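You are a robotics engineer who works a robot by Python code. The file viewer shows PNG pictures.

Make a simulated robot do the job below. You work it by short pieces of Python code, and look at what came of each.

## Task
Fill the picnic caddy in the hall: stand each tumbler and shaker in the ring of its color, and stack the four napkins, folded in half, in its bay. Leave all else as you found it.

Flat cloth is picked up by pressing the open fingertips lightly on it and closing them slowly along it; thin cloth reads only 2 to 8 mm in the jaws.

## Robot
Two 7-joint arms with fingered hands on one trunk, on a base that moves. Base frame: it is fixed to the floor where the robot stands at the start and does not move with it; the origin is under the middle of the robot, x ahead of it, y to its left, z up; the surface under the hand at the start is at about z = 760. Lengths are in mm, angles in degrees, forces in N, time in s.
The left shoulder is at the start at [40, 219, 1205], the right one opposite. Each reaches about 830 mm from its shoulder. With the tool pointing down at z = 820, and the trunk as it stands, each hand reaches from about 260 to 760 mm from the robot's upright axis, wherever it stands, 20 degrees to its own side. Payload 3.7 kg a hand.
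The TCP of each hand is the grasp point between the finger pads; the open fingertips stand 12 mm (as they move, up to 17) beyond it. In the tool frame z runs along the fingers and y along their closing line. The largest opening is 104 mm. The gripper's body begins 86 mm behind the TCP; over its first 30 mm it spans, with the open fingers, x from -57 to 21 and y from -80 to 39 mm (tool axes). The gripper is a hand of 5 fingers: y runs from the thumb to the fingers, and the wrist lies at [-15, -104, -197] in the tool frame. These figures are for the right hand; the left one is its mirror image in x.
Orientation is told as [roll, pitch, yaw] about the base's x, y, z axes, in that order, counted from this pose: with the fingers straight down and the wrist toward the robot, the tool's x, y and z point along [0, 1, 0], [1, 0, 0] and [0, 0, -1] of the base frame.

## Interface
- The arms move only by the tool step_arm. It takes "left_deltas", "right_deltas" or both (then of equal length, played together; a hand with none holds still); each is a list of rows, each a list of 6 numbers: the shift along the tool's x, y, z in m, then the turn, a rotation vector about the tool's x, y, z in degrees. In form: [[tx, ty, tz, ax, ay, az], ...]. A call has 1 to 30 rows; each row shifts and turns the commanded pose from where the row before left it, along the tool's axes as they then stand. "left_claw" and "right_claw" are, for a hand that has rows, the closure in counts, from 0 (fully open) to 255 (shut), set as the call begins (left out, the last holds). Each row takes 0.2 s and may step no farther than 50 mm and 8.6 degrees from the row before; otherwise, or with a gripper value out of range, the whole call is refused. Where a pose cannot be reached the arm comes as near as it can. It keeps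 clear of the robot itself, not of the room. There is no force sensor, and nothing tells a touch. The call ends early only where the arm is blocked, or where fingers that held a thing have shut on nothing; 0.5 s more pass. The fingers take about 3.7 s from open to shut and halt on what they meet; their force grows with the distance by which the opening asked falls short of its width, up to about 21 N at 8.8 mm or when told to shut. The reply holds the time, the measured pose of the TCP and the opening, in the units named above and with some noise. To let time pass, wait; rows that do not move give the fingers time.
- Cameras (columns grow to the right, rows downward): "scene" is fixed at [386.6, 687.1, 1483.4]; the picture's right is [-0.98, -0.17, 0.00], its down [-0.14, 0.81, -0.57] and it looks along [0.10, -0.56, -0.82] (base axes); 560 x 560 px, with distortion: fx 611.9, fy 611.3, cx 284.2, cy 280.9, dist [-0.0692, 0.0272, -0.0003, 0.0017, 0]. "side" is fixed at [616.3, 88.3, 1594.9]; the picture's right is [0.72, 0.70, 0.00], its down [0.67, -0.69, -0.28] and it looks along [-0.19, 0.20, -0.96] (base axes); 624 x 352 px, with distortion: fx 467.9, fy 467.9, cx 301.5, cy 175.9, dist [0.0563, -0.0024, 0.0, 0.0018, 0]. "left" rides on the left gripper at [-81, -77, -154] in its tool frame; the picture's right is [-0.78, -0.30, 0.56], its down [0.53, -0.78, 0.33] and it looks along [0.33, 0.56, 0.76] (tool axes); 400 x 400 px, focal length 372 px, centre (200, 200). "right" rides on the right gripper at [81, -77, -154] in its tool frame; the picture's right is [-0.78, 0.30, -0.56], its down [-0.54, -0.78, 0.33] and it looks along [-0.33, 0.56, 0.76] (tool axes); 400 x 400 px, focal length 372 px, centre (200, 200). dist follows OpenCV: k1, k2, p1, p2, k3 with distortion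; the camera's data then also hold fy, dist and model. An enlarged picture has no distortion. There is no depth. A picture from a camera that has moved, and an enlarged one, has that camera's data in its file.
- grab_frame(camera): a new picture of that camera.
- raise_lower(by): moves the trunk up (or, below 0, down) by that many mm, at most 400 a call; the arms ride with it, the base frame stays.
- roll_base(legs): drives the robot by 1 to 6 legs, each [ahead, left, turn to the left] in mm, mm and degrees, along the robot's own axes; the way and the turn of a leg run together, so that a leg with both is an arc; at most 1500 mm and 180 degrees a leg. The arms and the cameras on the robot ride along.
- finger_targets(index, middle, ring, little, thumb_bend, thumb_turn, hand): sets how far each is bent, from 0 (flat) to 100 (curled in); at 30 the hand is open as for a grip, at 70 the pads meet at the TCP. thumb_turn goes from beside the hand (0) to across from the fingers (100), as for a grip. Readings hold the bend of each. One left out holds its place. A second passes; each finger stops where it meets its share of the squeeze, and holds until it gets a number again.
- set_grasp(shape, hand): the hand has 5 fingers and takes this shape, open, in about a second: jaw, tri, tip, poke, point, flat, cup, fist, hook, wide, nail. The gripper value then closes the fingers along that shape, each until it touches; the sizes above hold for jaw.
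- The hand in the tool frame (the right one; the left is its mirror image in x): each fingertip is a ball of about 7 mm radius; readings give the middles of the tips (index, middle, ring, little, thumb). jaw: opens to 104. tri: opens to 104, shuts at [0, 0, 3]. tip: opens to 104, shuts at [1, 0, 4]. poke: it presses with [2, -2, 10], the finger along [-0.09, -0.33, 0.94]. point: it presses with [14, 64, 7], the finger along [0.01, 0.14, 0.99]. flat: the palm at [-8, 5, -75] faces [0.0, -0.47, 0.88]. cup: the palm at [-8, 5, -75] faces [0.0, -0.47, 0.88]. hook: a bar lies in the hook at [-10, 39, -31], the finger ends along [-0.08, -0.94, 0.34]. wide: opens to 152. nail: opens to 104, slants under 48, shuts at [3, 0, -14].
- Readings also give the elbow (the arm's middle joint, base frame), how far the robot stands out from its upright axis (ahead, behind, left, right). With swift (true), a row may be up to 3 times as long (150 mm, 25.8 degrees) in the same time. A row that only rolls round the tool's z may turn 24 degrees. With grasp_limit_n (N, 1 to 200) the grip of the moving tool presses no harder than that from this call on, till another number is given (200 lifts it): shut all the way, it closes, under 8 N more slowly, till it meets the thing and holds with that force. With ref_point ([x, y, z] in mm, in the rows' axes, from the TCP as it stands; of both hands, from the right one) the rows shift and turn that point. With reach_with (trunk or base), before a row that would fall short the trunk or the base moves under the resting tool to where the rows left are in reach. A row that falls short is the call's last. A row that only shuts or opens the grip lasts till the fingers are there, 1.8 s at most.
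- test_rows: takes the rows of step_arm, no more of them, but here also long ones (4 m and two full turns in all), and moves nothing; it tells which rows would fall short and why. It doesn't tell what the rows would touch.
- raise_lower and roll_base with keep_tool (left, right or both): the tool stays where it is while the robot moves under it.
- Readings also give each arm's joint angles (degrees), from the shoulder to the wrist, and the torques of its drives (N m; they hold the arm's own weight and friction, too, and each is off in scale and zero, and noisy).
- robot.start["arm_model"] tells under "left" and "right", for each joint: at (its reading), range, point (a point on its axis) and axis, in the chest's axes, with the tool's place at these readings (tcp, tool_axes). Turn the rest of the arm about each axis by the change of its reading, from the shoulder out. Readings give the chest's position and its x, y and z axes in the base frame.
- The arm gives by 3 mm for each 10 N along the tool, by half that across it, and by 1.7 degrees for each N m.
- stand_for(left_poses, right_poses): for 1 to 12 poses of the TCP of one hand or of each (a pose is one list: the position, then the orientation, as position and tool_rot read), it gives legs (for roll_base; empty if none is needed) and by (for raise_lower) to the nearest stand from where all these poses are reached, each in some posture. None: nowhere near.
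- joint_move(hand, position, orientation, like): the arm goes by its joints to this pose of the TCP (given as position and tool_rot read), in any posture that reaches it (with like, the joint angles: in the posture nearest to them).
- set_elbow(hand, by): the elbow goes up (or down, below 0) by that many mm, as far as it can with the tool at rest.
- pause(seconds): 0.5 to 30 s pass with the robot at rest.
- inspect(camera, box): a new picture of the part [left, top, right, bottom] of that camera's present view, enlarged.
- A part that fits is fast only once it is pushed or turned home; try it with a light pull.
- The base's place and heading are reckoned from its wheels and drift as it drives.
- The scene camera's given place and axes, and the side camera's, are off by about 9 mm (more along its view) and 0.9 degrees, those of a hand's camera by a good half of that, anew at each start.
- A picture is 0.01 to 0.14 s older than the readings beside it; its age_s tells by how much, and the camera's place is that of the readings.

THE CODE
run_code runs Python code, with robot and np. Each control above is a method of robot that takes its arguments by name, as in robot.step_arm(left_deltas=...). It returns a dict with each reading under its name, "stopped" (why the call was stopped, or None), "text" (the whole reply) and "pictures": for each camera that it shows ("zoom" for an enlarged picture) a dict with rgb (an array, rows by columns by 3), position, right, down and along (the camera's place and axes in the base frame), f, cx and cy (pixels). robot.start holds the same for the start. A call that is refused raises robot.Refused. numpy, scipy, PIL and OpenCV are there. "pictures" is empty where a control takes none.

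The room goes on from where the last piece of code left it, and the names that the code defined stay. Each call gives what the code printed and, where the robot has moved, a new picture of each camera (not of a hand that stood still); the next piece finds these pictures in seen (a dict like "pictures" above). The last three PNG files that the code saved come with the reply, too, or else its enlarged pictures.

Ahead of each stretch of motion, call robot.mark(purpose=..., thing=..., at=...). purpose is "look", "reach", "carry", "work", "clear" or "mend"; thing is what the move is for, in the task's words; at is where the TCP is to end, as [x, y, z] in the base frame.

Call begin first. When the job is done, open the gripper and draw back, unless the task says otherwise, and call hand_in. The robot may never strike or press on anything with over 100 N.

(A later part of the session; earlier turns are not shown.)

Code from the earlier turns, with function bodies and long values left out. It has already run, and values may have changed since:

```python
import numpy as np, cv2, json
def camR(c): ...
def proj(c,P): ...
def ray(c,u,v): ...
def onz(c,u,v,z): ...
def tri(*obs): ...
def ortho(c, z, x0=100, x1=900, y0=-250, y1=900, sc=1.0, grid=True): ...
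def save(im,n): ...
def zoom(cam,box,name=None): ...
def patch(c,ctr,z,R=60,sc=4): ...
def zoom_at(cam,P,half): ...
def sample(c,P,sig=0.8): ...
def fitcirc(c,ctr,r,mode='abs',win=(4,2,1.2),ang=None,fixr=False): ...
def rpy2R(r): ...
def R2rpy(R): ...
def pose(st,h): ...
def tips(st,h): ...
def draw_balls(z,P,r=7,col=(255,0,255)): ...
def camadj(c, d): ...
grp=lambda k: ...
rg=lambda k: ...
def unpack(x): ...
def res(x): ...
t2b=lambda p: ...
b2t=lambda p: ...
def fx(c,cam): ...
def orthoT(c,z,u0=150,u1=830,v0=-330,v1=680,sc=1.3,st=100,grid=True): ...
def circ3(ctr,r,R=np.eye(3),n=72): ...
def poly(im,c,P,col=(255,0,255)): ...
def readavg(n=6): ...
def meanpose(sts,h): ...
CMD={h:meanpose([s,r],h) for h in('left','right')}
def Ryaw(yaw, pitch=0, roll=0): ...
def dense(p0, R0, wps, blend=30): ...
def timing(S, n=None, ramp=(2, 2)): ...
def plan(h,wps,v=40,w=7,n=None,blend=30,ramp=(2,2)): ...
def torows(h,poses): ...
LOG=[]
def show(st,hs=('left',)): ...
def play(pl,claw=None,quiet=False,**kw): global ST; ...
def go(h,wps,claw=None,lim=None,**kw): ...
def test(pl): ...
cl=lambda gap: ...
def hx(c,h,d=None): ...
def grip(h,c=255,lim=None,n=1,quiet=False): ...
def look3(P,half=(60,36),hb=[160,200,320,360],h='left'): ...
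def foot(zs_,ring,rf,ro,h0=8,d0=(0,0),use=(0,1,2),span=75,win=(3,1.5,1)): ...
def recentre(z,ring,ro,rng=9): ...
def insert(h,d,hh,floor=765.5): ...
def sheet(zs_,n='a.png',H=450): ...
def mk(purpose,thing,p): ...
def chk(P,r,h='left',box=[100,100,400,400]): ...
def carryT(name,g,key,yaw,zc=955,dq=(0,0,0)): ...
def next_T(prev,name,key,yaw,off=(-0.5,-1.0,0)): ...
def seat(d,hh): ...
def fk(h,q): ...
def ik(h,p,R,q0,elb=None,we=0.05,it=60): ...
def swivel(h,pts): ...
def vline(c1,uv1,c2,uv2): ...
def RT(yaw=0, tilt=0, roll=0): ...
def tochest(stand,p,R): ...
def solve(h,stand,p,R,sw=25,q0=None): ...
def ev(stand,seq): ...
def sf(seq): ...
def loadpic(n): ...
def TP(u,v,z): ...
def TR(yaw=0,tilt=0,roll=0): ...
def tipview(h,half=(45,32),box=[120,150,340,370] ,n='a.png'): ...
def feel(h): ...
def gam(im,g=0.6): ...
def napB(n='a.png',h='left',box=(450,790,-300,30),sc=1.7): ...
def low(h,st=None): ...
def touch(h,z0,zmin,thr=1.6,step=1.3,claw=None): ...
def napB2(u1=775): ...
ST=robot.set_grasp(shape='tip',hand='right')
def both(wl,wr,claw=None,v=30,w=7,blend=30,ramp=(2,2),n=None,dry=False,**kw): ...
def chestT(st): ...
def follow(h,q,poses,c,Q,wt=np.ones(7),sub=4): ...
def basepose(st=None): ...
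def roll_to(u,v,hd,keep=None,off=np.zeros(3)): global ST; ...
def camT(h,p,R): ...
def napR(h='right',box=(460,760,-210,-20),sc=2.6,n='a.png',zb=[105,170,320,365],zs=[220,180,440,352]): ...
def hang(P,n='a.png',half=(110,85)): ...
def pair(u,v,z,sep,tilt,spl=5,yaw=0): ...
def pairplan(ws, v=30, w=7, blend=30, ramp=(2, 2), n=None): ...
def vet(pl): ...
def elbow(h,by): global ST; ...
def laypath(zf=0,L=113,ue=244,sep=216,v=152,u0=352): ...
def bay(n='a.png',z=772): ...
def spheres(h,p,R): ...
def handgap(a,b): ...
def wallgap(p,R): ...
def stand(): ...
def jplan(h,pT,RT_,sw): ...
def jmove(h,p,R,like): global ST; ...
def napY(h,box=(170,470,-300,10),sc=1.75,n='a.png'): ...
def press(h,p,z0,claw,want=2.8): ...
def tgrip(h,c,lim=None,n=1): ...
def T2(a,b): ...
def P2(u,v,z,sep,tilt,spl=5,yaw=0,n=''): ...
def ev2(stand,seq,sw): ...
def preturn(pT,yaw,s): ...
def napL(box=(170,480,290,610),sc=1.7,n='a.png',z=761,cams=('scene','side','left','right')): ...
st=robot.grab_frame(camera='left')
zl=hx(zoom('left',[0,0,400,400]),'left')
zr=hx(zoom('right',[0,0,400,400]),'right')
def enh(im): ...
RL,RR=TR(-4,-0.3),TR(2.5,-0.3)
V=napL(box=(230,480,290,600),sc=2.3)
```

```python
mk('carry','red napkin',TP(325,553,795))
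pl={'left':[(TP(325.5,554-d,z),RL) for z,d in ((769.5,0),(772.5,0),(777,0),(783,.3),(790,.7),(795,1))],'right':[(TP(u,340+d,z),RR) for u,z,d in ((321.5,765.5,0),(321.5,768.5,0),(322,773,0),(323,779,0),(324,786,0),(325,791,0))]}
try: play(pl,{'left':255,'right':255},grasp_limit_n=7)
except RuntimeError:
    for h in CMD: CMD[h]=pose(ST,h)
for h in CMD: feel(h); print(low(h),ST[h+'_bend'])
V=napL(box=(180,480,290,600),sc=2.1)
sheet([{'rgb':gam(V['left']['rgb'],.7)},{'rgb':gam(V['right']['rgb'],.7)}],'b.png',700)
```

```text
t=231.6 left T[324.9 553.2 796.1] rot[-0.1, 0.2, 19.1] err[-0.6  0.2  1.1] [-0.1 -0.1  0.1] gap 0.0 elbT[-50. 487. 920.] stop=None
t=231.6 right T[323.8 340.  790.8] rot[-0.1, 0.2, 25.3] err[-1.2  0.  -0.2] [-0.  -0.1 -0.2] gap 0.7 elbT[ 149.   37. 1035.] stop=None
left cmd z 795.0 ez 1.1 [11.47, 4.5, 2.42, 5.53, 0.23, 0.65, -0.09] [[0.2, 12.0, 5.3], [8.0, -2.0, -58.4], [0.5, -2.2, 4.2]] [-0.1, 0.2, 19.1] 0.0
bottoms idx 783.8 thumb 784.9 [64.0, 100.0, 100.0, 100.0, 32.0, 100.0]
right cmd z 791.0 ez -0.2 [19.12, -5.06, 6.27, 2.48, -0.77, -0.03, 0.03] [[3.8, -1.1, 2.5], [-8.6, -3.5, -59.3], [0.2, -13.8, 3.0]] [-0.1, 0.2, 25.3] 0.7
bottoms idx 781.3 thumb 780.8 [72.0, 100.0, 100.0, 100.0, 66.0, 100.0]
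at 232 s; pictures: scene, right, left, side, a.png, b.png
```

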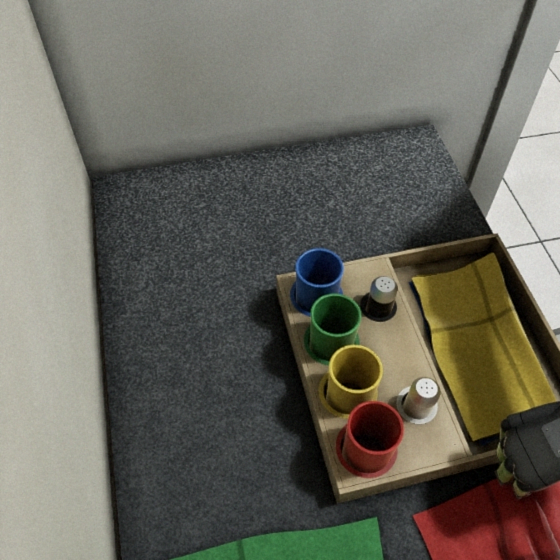

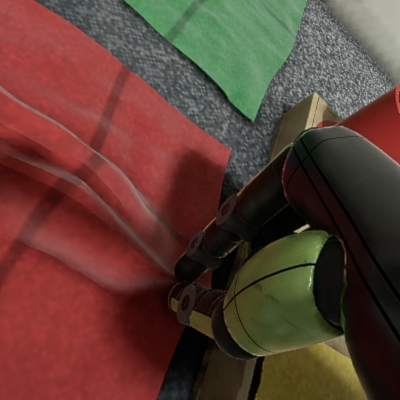

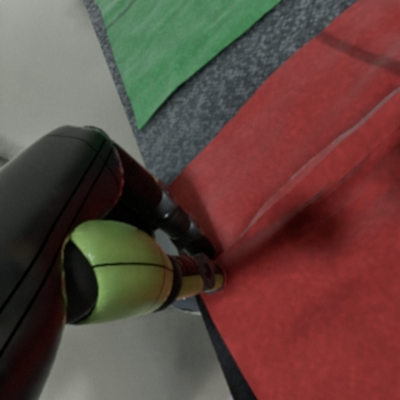

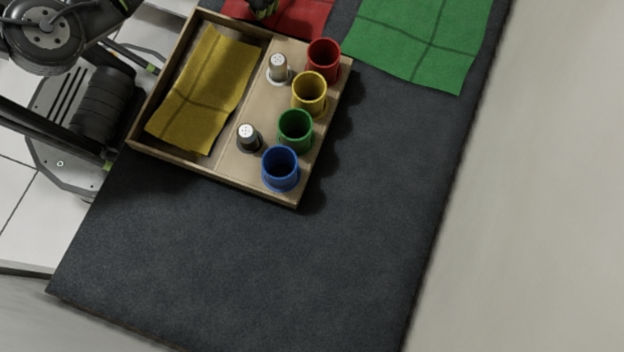

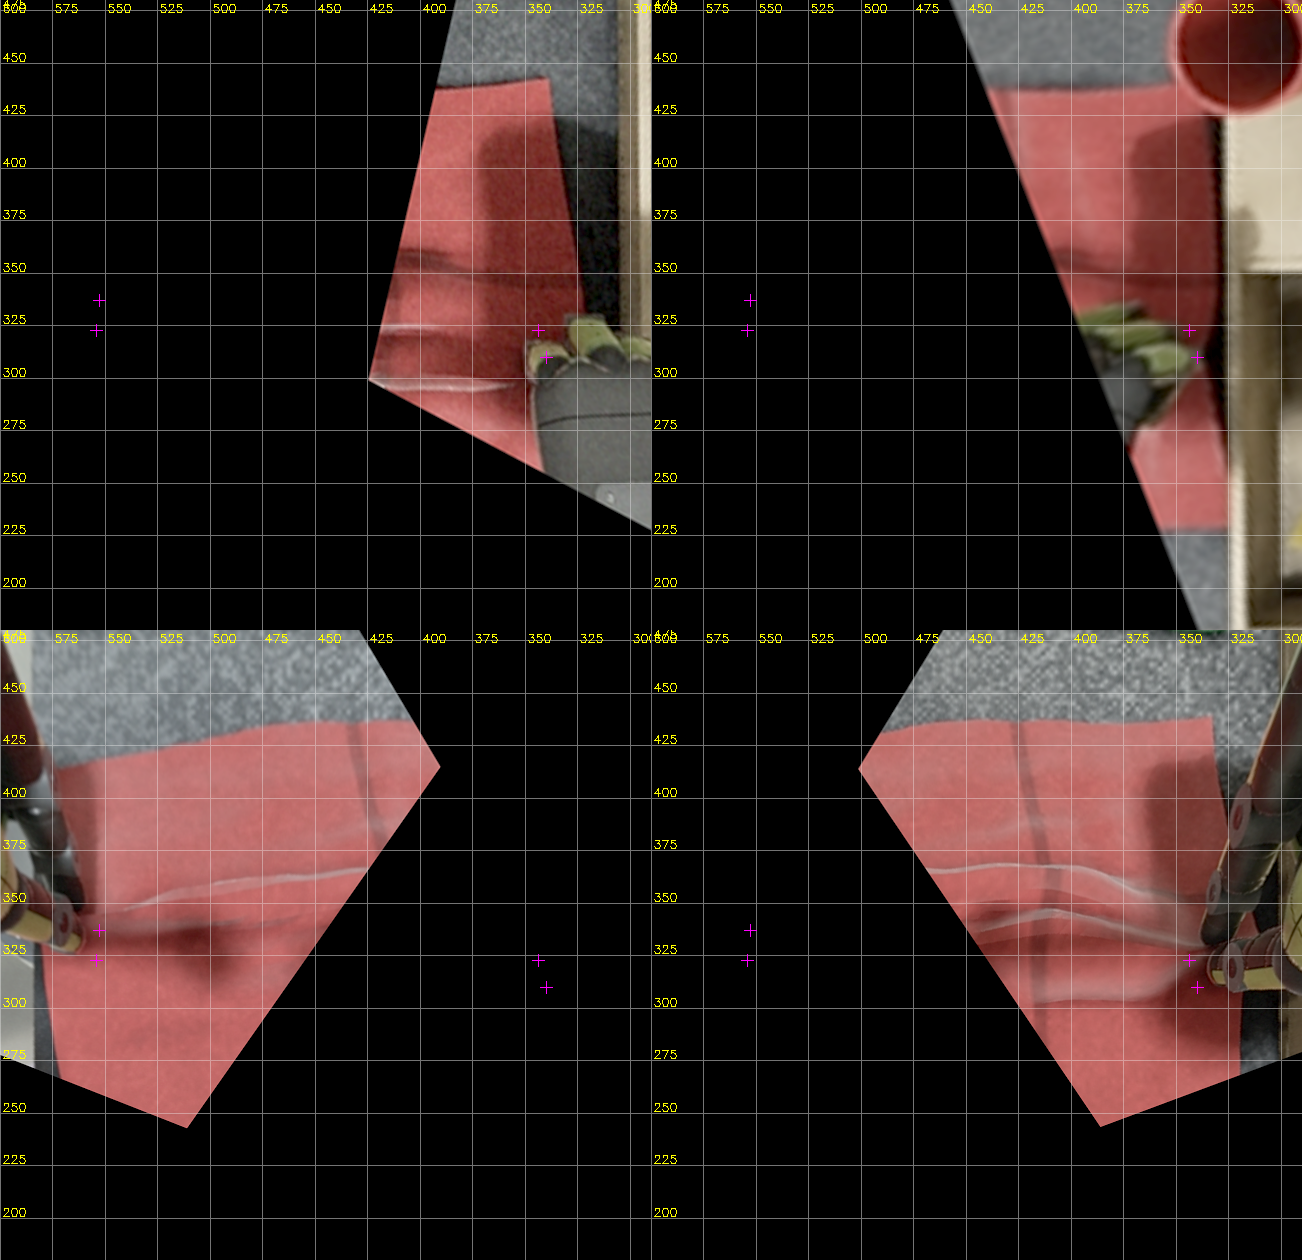

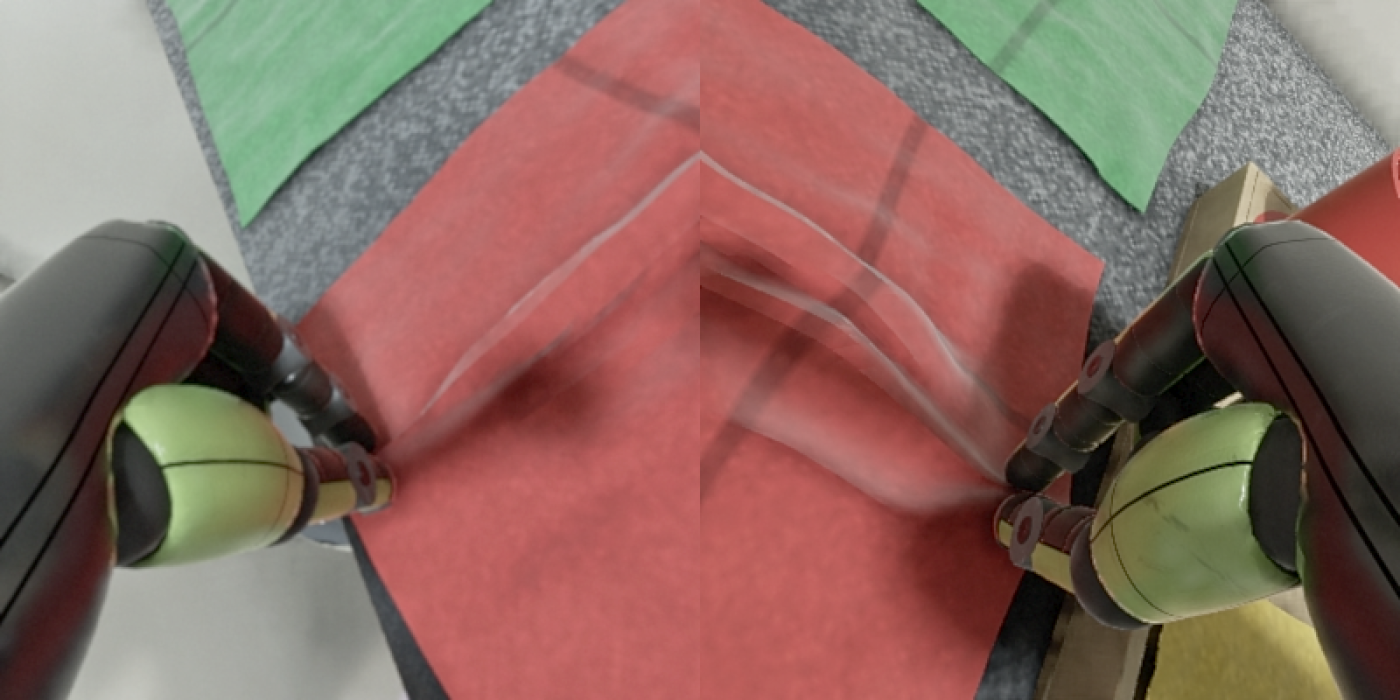

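```python
wl=[(TP(322,553,850),TR(-4,1)),(TP(318,549,900),TR(-5,3)),(TP(312,535,932),TR(-5,4))]
wr=[(TP(329,339,848),TR(3,1)),(TP(328,334,899),TR(4,3)),(TP(323,320,931),TR(5,4))]
pl=both(wl,wr,dry=True,v=16,blend=25)
ok=vet(pl); hg=[round(handgap(a,b)) for a,b in zip(pl['left'],pl['right'])]; print(hg)
if ok and min(hg)>10:
    mk('carry','red napkin',wl[-1][0])
    try: play(pl,{'left':255,'right':255},grasp_limit_n=7)
    except RuntimeError:
        for h in CMD: CMD[h]=pose(ST,h)
    for h in CMD: feel(h)
    zs=[zoom('scene',[400,400,560,560]),zoom('side',[170,0,330,90])]
    sheet([{'rgb':gam(z['rgb'],.7)} for z in zs],'a.png',620)
```

```text
left elbow v [489, 490, 493, 495, 498, 500, 503, 504, 505, 505, 505] end [-24. 505. 935.] minz 920.0 margin 22 j6
right elbow v [38, 36, 33, 31, 28, 25, 22, 17, 11, 6, 4] end [ 188.    4. 1084.] minz 1036.0 margin 14 j2
sep [213.1, 213.3, 213.6, 213.9, 214.2, 214.5, 214.8, 215.0, 215.1, 215.2, 215.3] cam 60.0
['every row is in reach']
[16, 17, 17, 18, 19, 21, 22, 24, 25, 25, 26]
t=234.4 left T[310.9 534.5 932.7] rot[0.0, -4.0, 18.1] err[-1.1 -0.5  0.7] [ 0.  -0.   0.1] gap 0.0 elbT[-27. 506. 935.] stop=None
t=234.4 right T[321.8 320.5 931.5] rot[-0.1, -3.9, 28.0] err[-1.2  0.5  0.5] [-0.1  0.  -0. ] gap 0.7 elbT[ 197.    0. 1112.] stop=None
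left cmd z 932.0 ez 0.7 [11.65, 4.5, 2.33, 4.51, 0.14, 0.79, -0.09] [[0.2, 12.0, 5.3], [8.0, -2.0, -58.4], [0.5, -2.2, 4.2]] [0.0, -4.0, 18.1] 0.0
right cmd z 931.0 ez 0.5 [20.24, -2.73, 8.03, 0.75, -0.82, -0.06, 0.0] [[3.8, -1.1, 2.5], [-8.6, -3.5, -59.3], [0.2, -13.8, 3.0]] [-0.1, -3.9, 28.0] 0.7
at 235 s; pictures: scene, right, left, side, a.png
```

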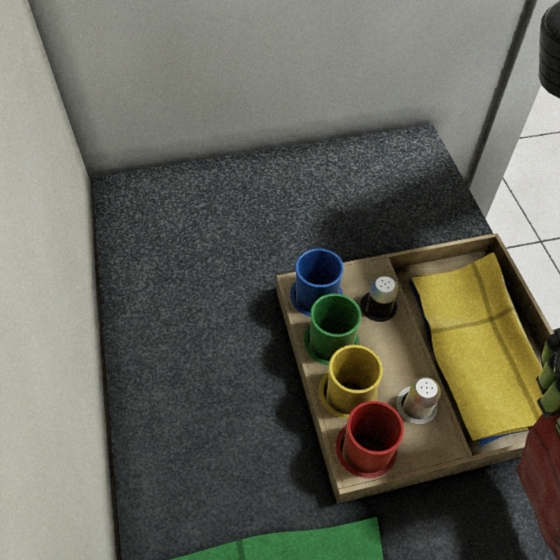

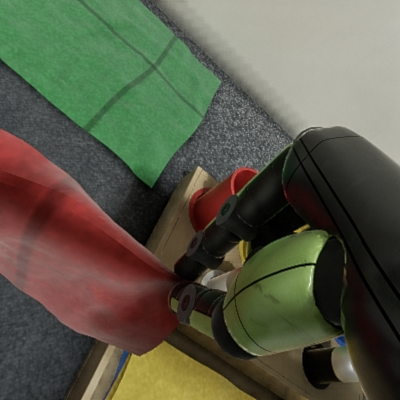

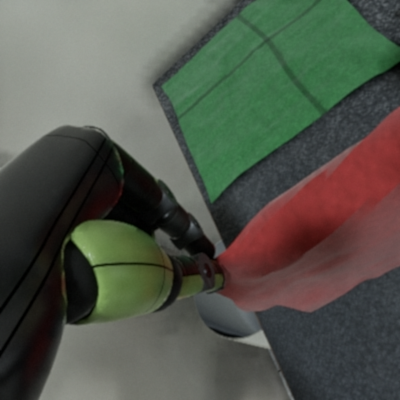

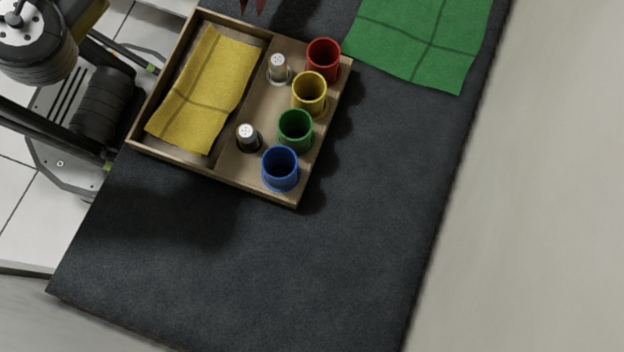

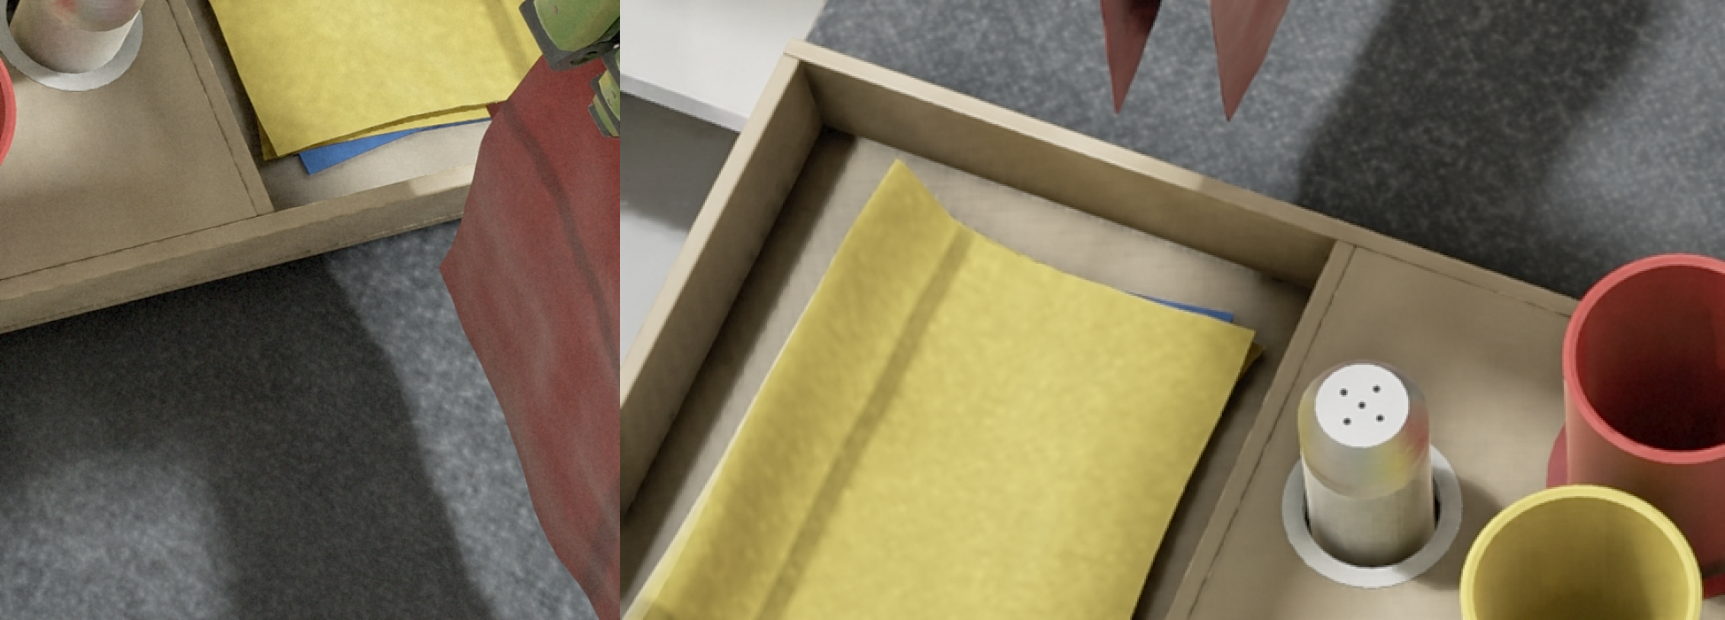

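```python
A=fx(zs[0],'scene'); B=fx(zs[1],'side'); ka=A['rgb'].shape[0]/620; kb=B['rgb'].shape[0]/620
V=napL(box=(450,790,290,610),sc=1.9); VG=V
print('far right',T2((441,267),(1228,121)))
P,e=tri((B,(1117-620)*kb,113*kb),(V['right'],138,355)); print('near right',b2t(P).round(),e)
sheet([{'rgb':gam(zoom('left',[190,130,400,340])['rgb'],.6)},{'rgb':gam(zoom('right',[0,150,210,360])['rgb'],.6)}],'b.png',700)
for zz in (780,800,820): print(b2t(onz(V['left'],305,312,zz)).round())
print(swivel('right',fk('right',ST['right_joint angles'])[2]),ST['right_joint angles'])
```

```text
far right (array([318., 325., 792.]), [0.3, 0.3])
near right [303. 290. 834.] [1.1, 1.1]
[317. 539. 780.]
[311. 534. 800.]
[304. 529. 820.]
75.06440250151422 [72.5, -1.0, -86.1, 87.5, 31.3, -90.7, 85.9]
at 235 s; pictures: a.png, b.png
```

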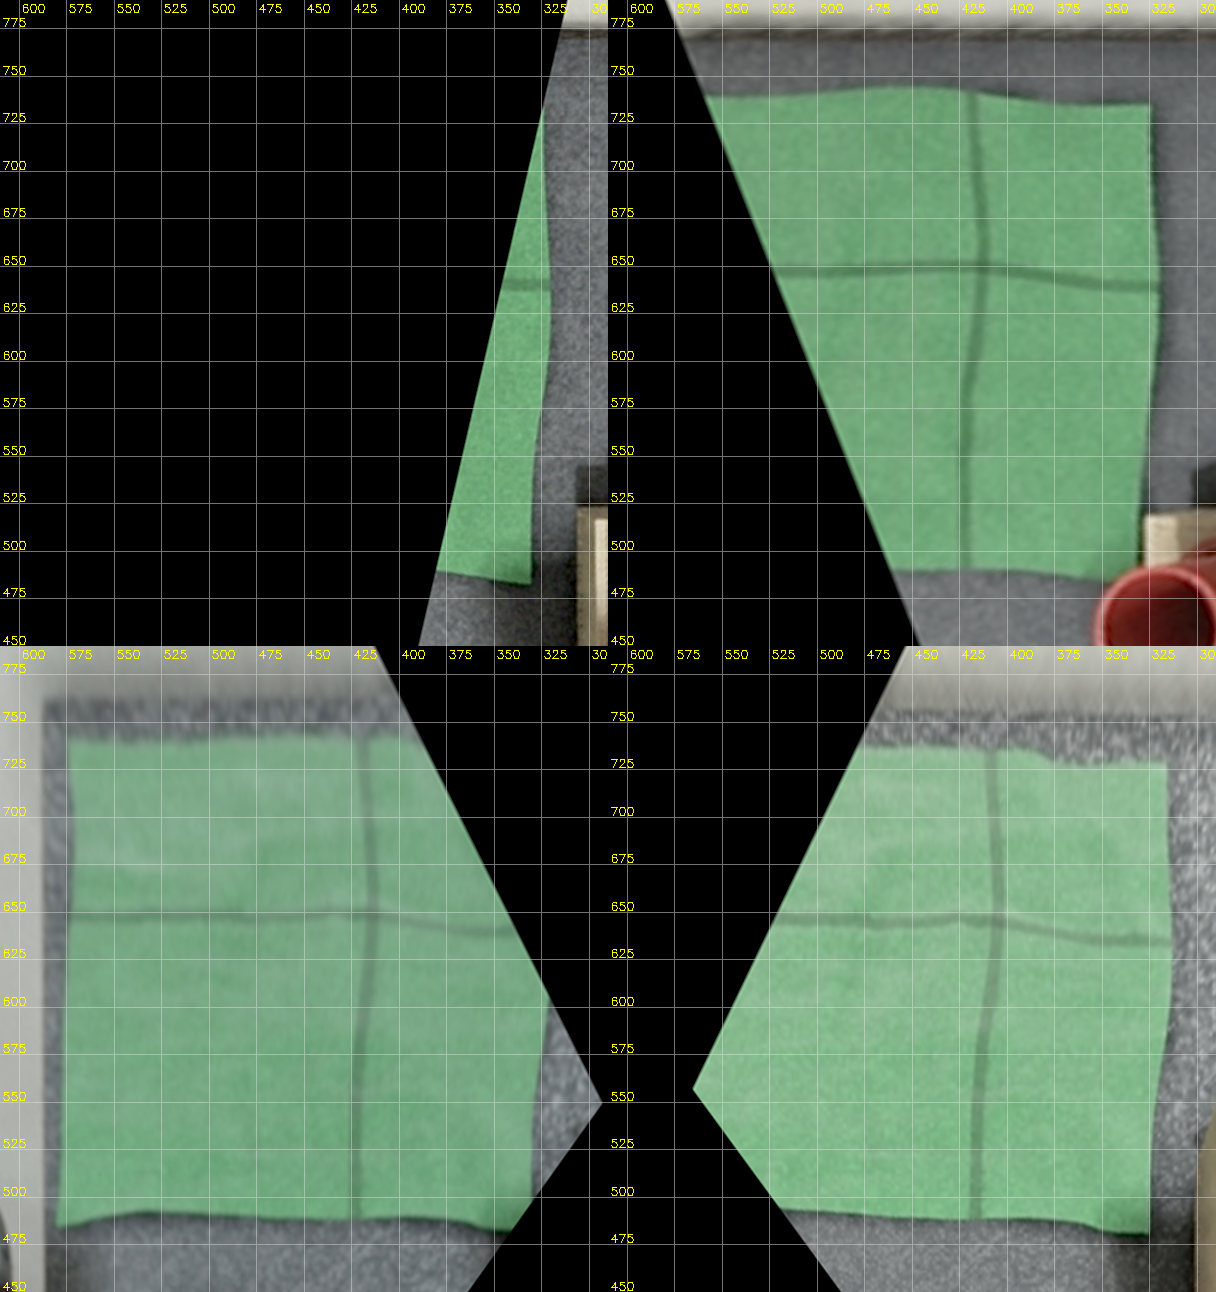

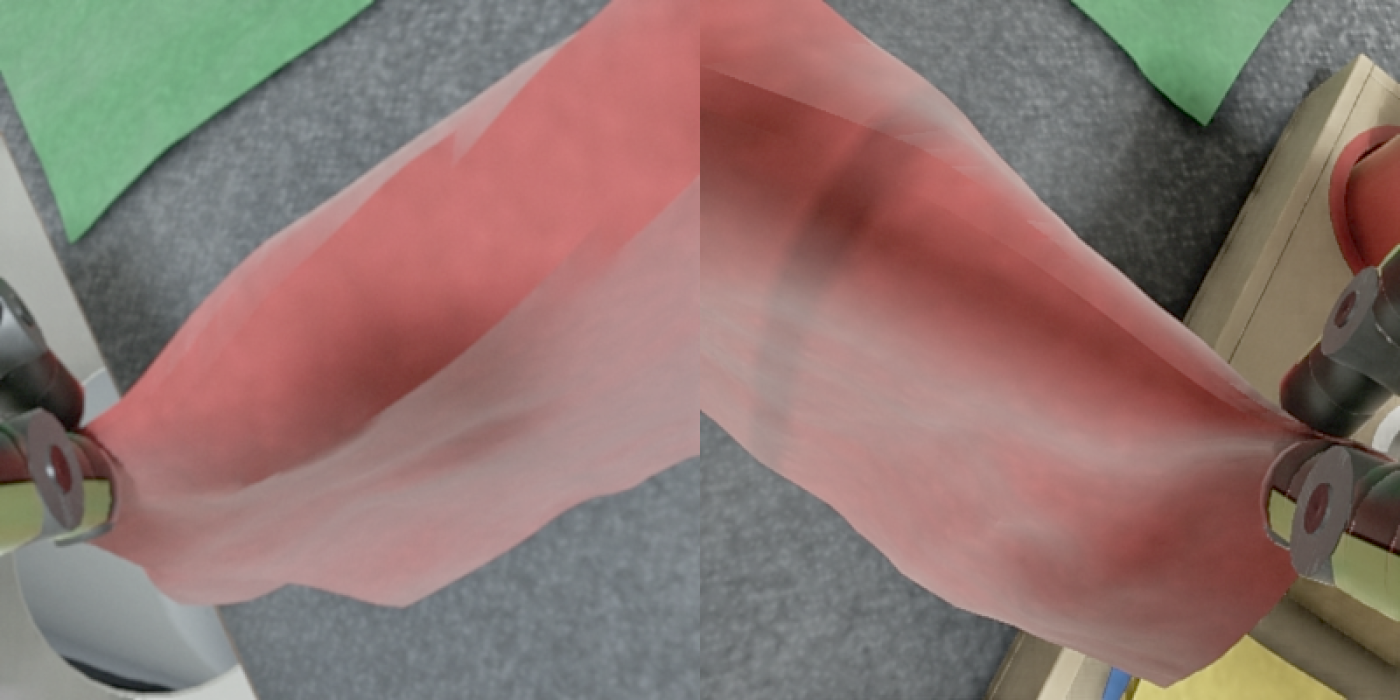

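```python
def ws2(L,vl=562,vr=347,dul=-9):
    wl=[(TP(u+dul,vl,z+1),TR(-5,t)) for u,z,t in L]; wr=[(TP(u,vr,z),TR(5,t)) for u,z,t in L]; return wl,wr
L_=[(385,925,10),(415,903,13),(395,880,13),(345,842,11),(295,800,7),(272,778,3)]
wl,wr=ws2(L_)
pl=both(wl,wr,dry=True,v=15,blend=15)
ok=vet(pl); hg=[round(handgap(a,b)) for a,b in zip(pl['left'],pl['right'])]; print(hg,len(hg))
```

```text
left elbow v [506, 506, 507, 507, 507, 506, 503, 499, 497, 495, 494, 493, 492, 491, 490, 488, 487, 486, 485, 484, 484, 484] end [-117.  484.  905.] minz 905.0 margin 22 j6
right elbow v [3, 8, 14, 20, 27, 33, 36, 38, 38, 37, 36, 35, 34, 33, 33, 33, 33, 34, 34, 35, 36, 36] end [ 153.   36. 1034.] minz 1034.0 margin 15 j2
sep [215.2, 215.2, 215.0, 214.9, 214.9, 215.1, 215.2, 215.2, 215.2, 215.2, 215.2, 215.2, 215.2, 215.2, 215.2, 215.2, 215.2, 215.2, 215.2, 215.2, 215.2, 215.2] cam 69.0
['every row is in reach']
[26, 26, 27, 27, 27, 28, 29, 29, 29, 29, 29, 29, 29, 28, 28, 28, 27, 27, 27, 26, 25, 25] 22
at 235 s; pictures: scene, side
```

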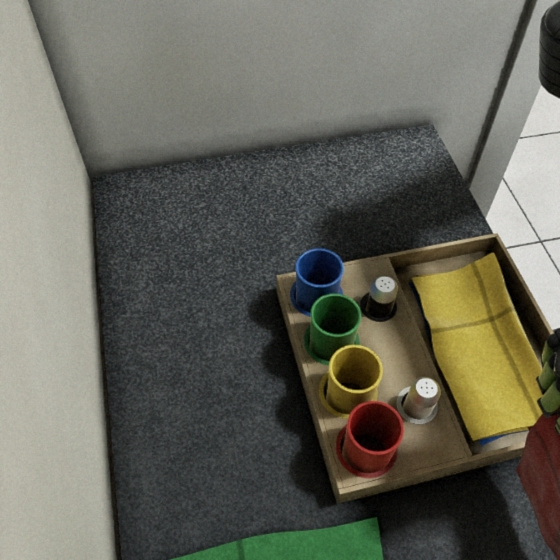

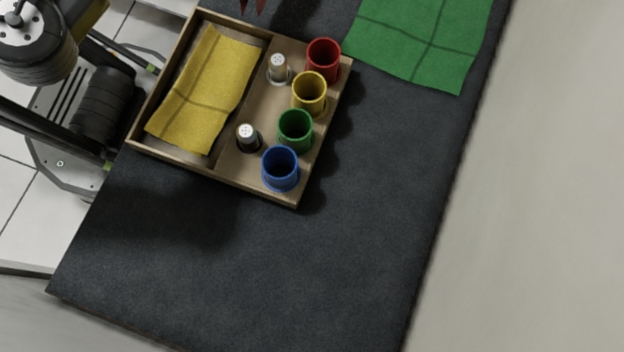

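```python
mk('mend','red napkin',wr[-1][0])
try: play(pl,{'left':255,'right':255},grasp_limit_n=7)
except RuntimeError:
    for h in CMD: CMD[h]=pose(ST,h)
for h in CMD: feel(h)
V=napL(box=(200,480,290,620),sc=2.1)
sheet([{'rgb':gam(V['left']['rgb'],.7)},{'rgb':gam(V['right']['rgb'],.7)}],'b.png',700)
```

```text
t=239.8 left T[262.6 561.8 780.2] rot[0.2, -3.1, 18.0] err[-0.4 -0.2  1.2] [ 0.2 -0.   0. ] gap 0.0 elbT[-119.  482.  905.] stop=None
t=239.8 right T[270.3 347.5 777.7] rot[0.1, -3.1, 28.0] err[-1.7  0.5 -0.3] [ 0.1 -0.   0. ] gap 0.7 elbT[ 135.   30. 1014.] stop=None
left cmd z 779.0 ez 1.2 [8.3, 5.28, 2.4, 5.28, 0.25, 0.62, -0.06] [[0.2, 12.0, 5.3], [8.0, -2.0, -58.4], [0.5, -2.2, 4.2]] [0.2, -3.1, 18.0] 0.0
right cmd z 778.0 ez -0.3 [16.57, -4.64, 5.99, 2.81, -0.92, -0.11, 0.12] [[3.8, -1.1, 2.5], [-8.6, -3.5, -59.3], [0.2, -13.8, 3.0]] [0.1, -3.1, 28.0] 0.7
at 240 s; pictures: scene, right, left, side, a.png, b.png
```

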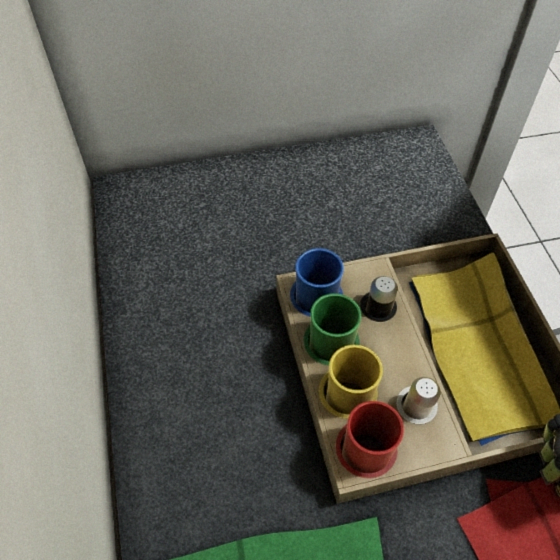

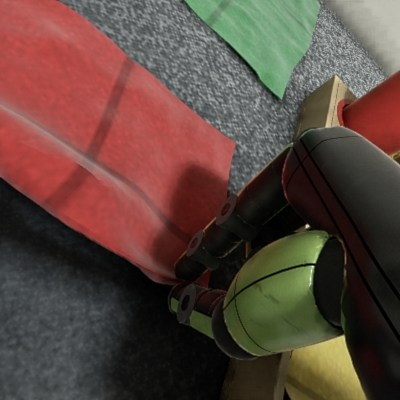

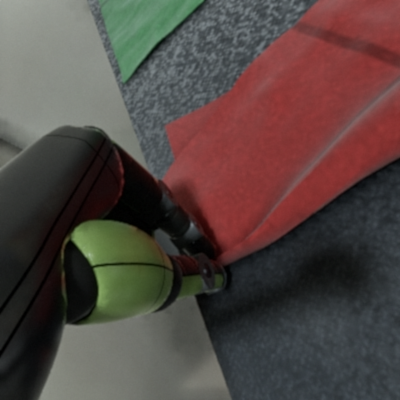

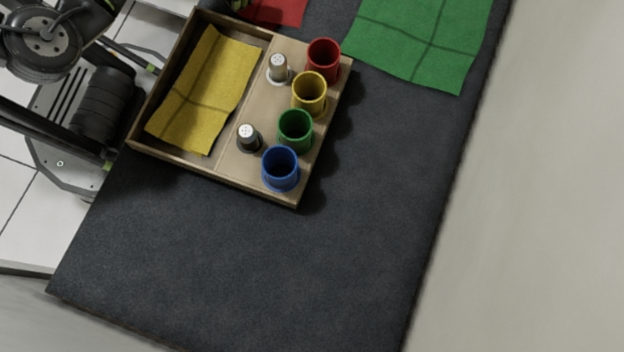

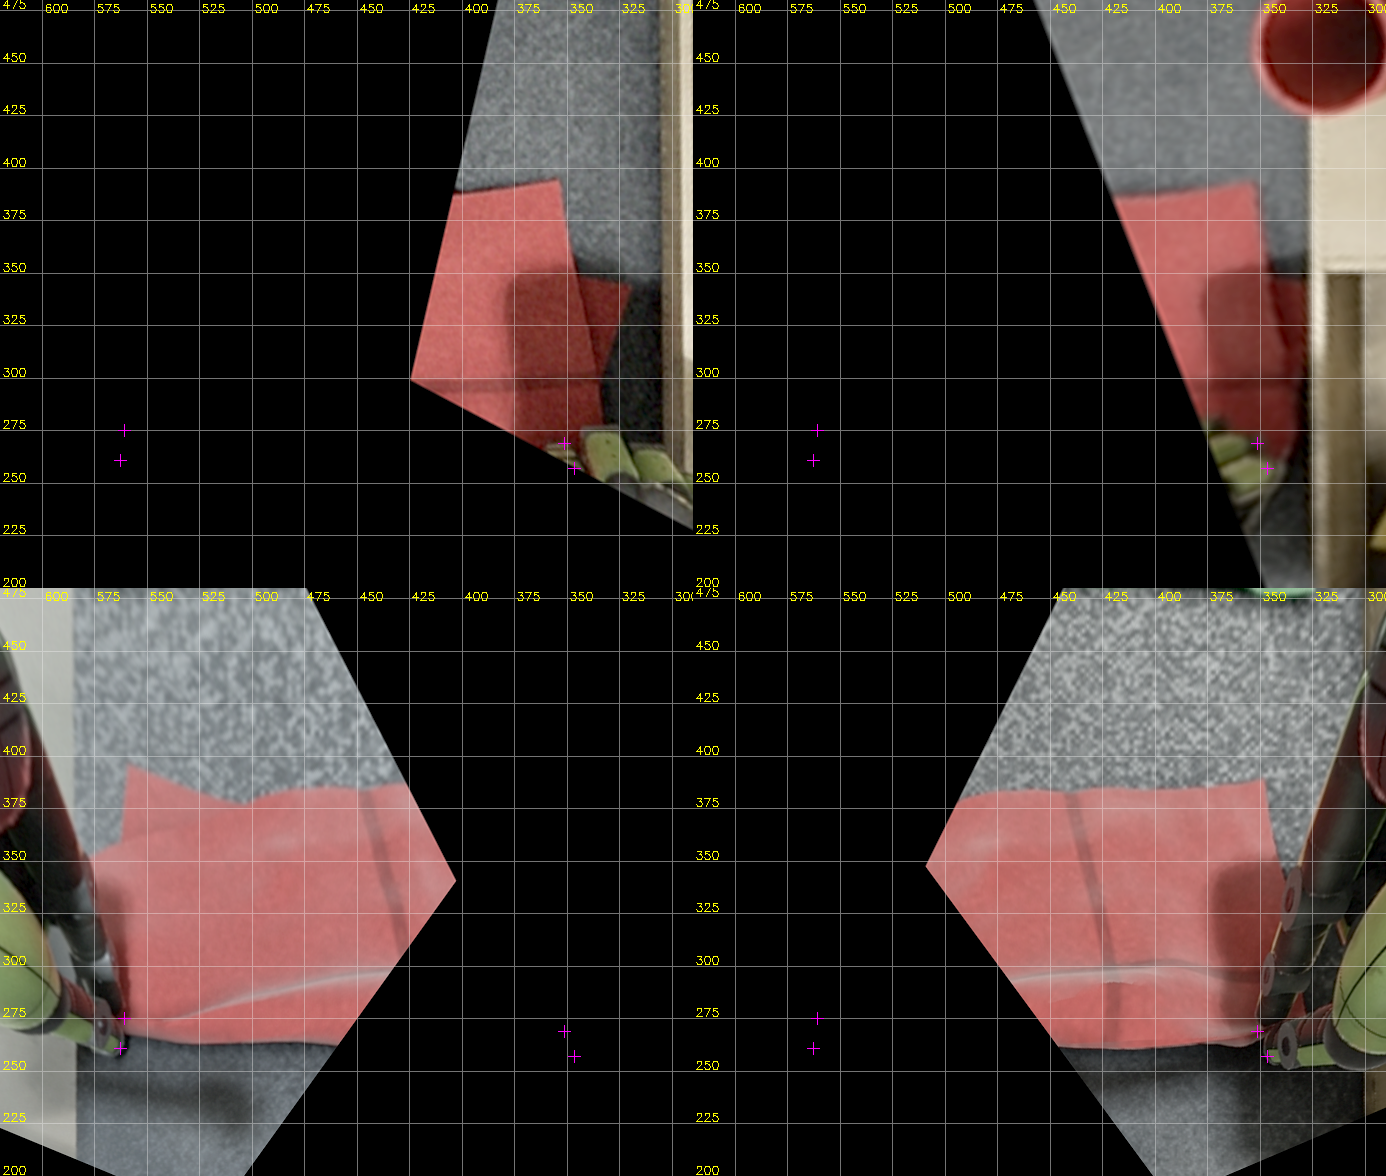

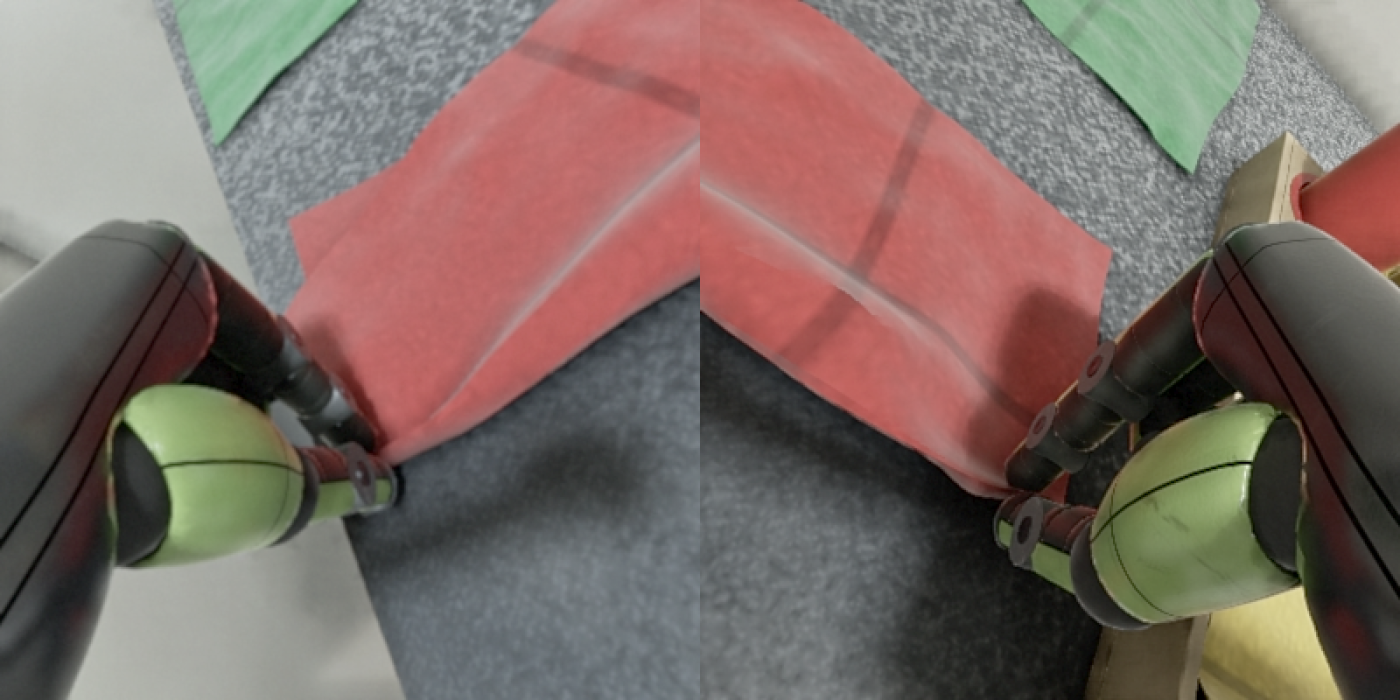

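```python
mk('mend','red napkin',TP(312,572,812))
try: play({h:[CMD[h]] for h in CMD},{'left':cl(20),'right':cl(20)})
except RuntimeError:
    for h in CMD: CMD[h]=pose(ST,h)
wl=[(TP(268,563,800),TR(-4,2)),(TP(300,570,816),TR(4,-2))]
wr=[(TP(278,348,798),TR(6,2)),(TP(340,358,816),TR(13,-2))]
pl=both(wl,wr,dry=True,v=18,blend=15,ramp=(1,2))
ok=vet(pl); hg=[round(handgap(a,b)) for a,b in zip(pl['left'],pl['right'])]; print(hg)
if ok and min(hg)>10:
    play(pl,{'left':cl(38),'right':cl(38)})
    for h in CMD: feel(h); print(ST[h+'_bend'])
    V=napL(box=(200,440,290,620),sc=2.3)
    sheet([{'rgb':gam(V['left']['rgb'],.7)},{'rgb':gam(V['right']['rgb'],.7)}],'b.png',700)
```

```text
t=241.1 left T[262.2 561.8 779.8] rot[0.2, -3.1, 18.0] err[-0.8 -0.2  0.8] [ 0.2 -0.   0. ] gap 20.6 elbT[-119.  482.  905.] stop=None
t=241.1 right T[270.6 347.2 777.8] rot[0.1, -3.1, 28.0] err[-1.4  0.2 -0.2] [ 0.1 -0.   0. ] gap 19.3 elbT[ 135.   30. 1014.] stop=None
left elbow v [484, 487, 487, 487, 487, 486] end [-59. 486. 917.] minz 906.0 margin 35 j6
right elbow v [32, 32, 34, 38, 42, 44] end [ 161.   44. 1054.] minz 1019.0 margin 14 j2
sep [215.1, 214.6, 214.6, 215.0, 215.5, 215.7] cam 66.0
['every row is in reach']
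[25, 26, 25, 23, 22, 22]
t=242.8 left T[299.2 569.7 816.9] rot[0.2, 2.1, 27.1] err[-0.8 -0.3  0.9] [0.1 0.2 0.1] gap 37.4 elbT[-62. 487. 917.] stop=None
t=242.8 right T[339.  359.2 816.1] rot[0.2, 1.9, 35.9] err[-1.   1.2  0.1] [ 0.2  0.  -0.1] gap 36.2 elbT[ 158.   42. 1051.] stop=None
left cmd z 816.0 ez 0.9 [9.97, 4.88, 2.42, 5.93, 0.22, 0.71, -0.08] [[0.5, 26.7, 4.2], [8.5, -3.8, -46.6], [-0.3, -27.5, 4.5]] [0.2, 2.1, 27.1] 37.4
[55.0, 93.0, 95.0, 96.0, 55.0, 100.0]
right cmd z 816.0 ez 0.1 [19.76, -4.52, 6.07, 2.29, -0.8, 0.2, 0.12] [[-0.2, 26.2, 3.8], [-8.9, -3.6, -47.6], [-0.7, -27.1, 3.4]] [0.2, 1.9, 35.9] 36.2
[55.0, 93.0, 95.0, 96.0, 56.0, 100.0]
at 243 s; pictures: scene, right, left, side, a.png, b.png
```

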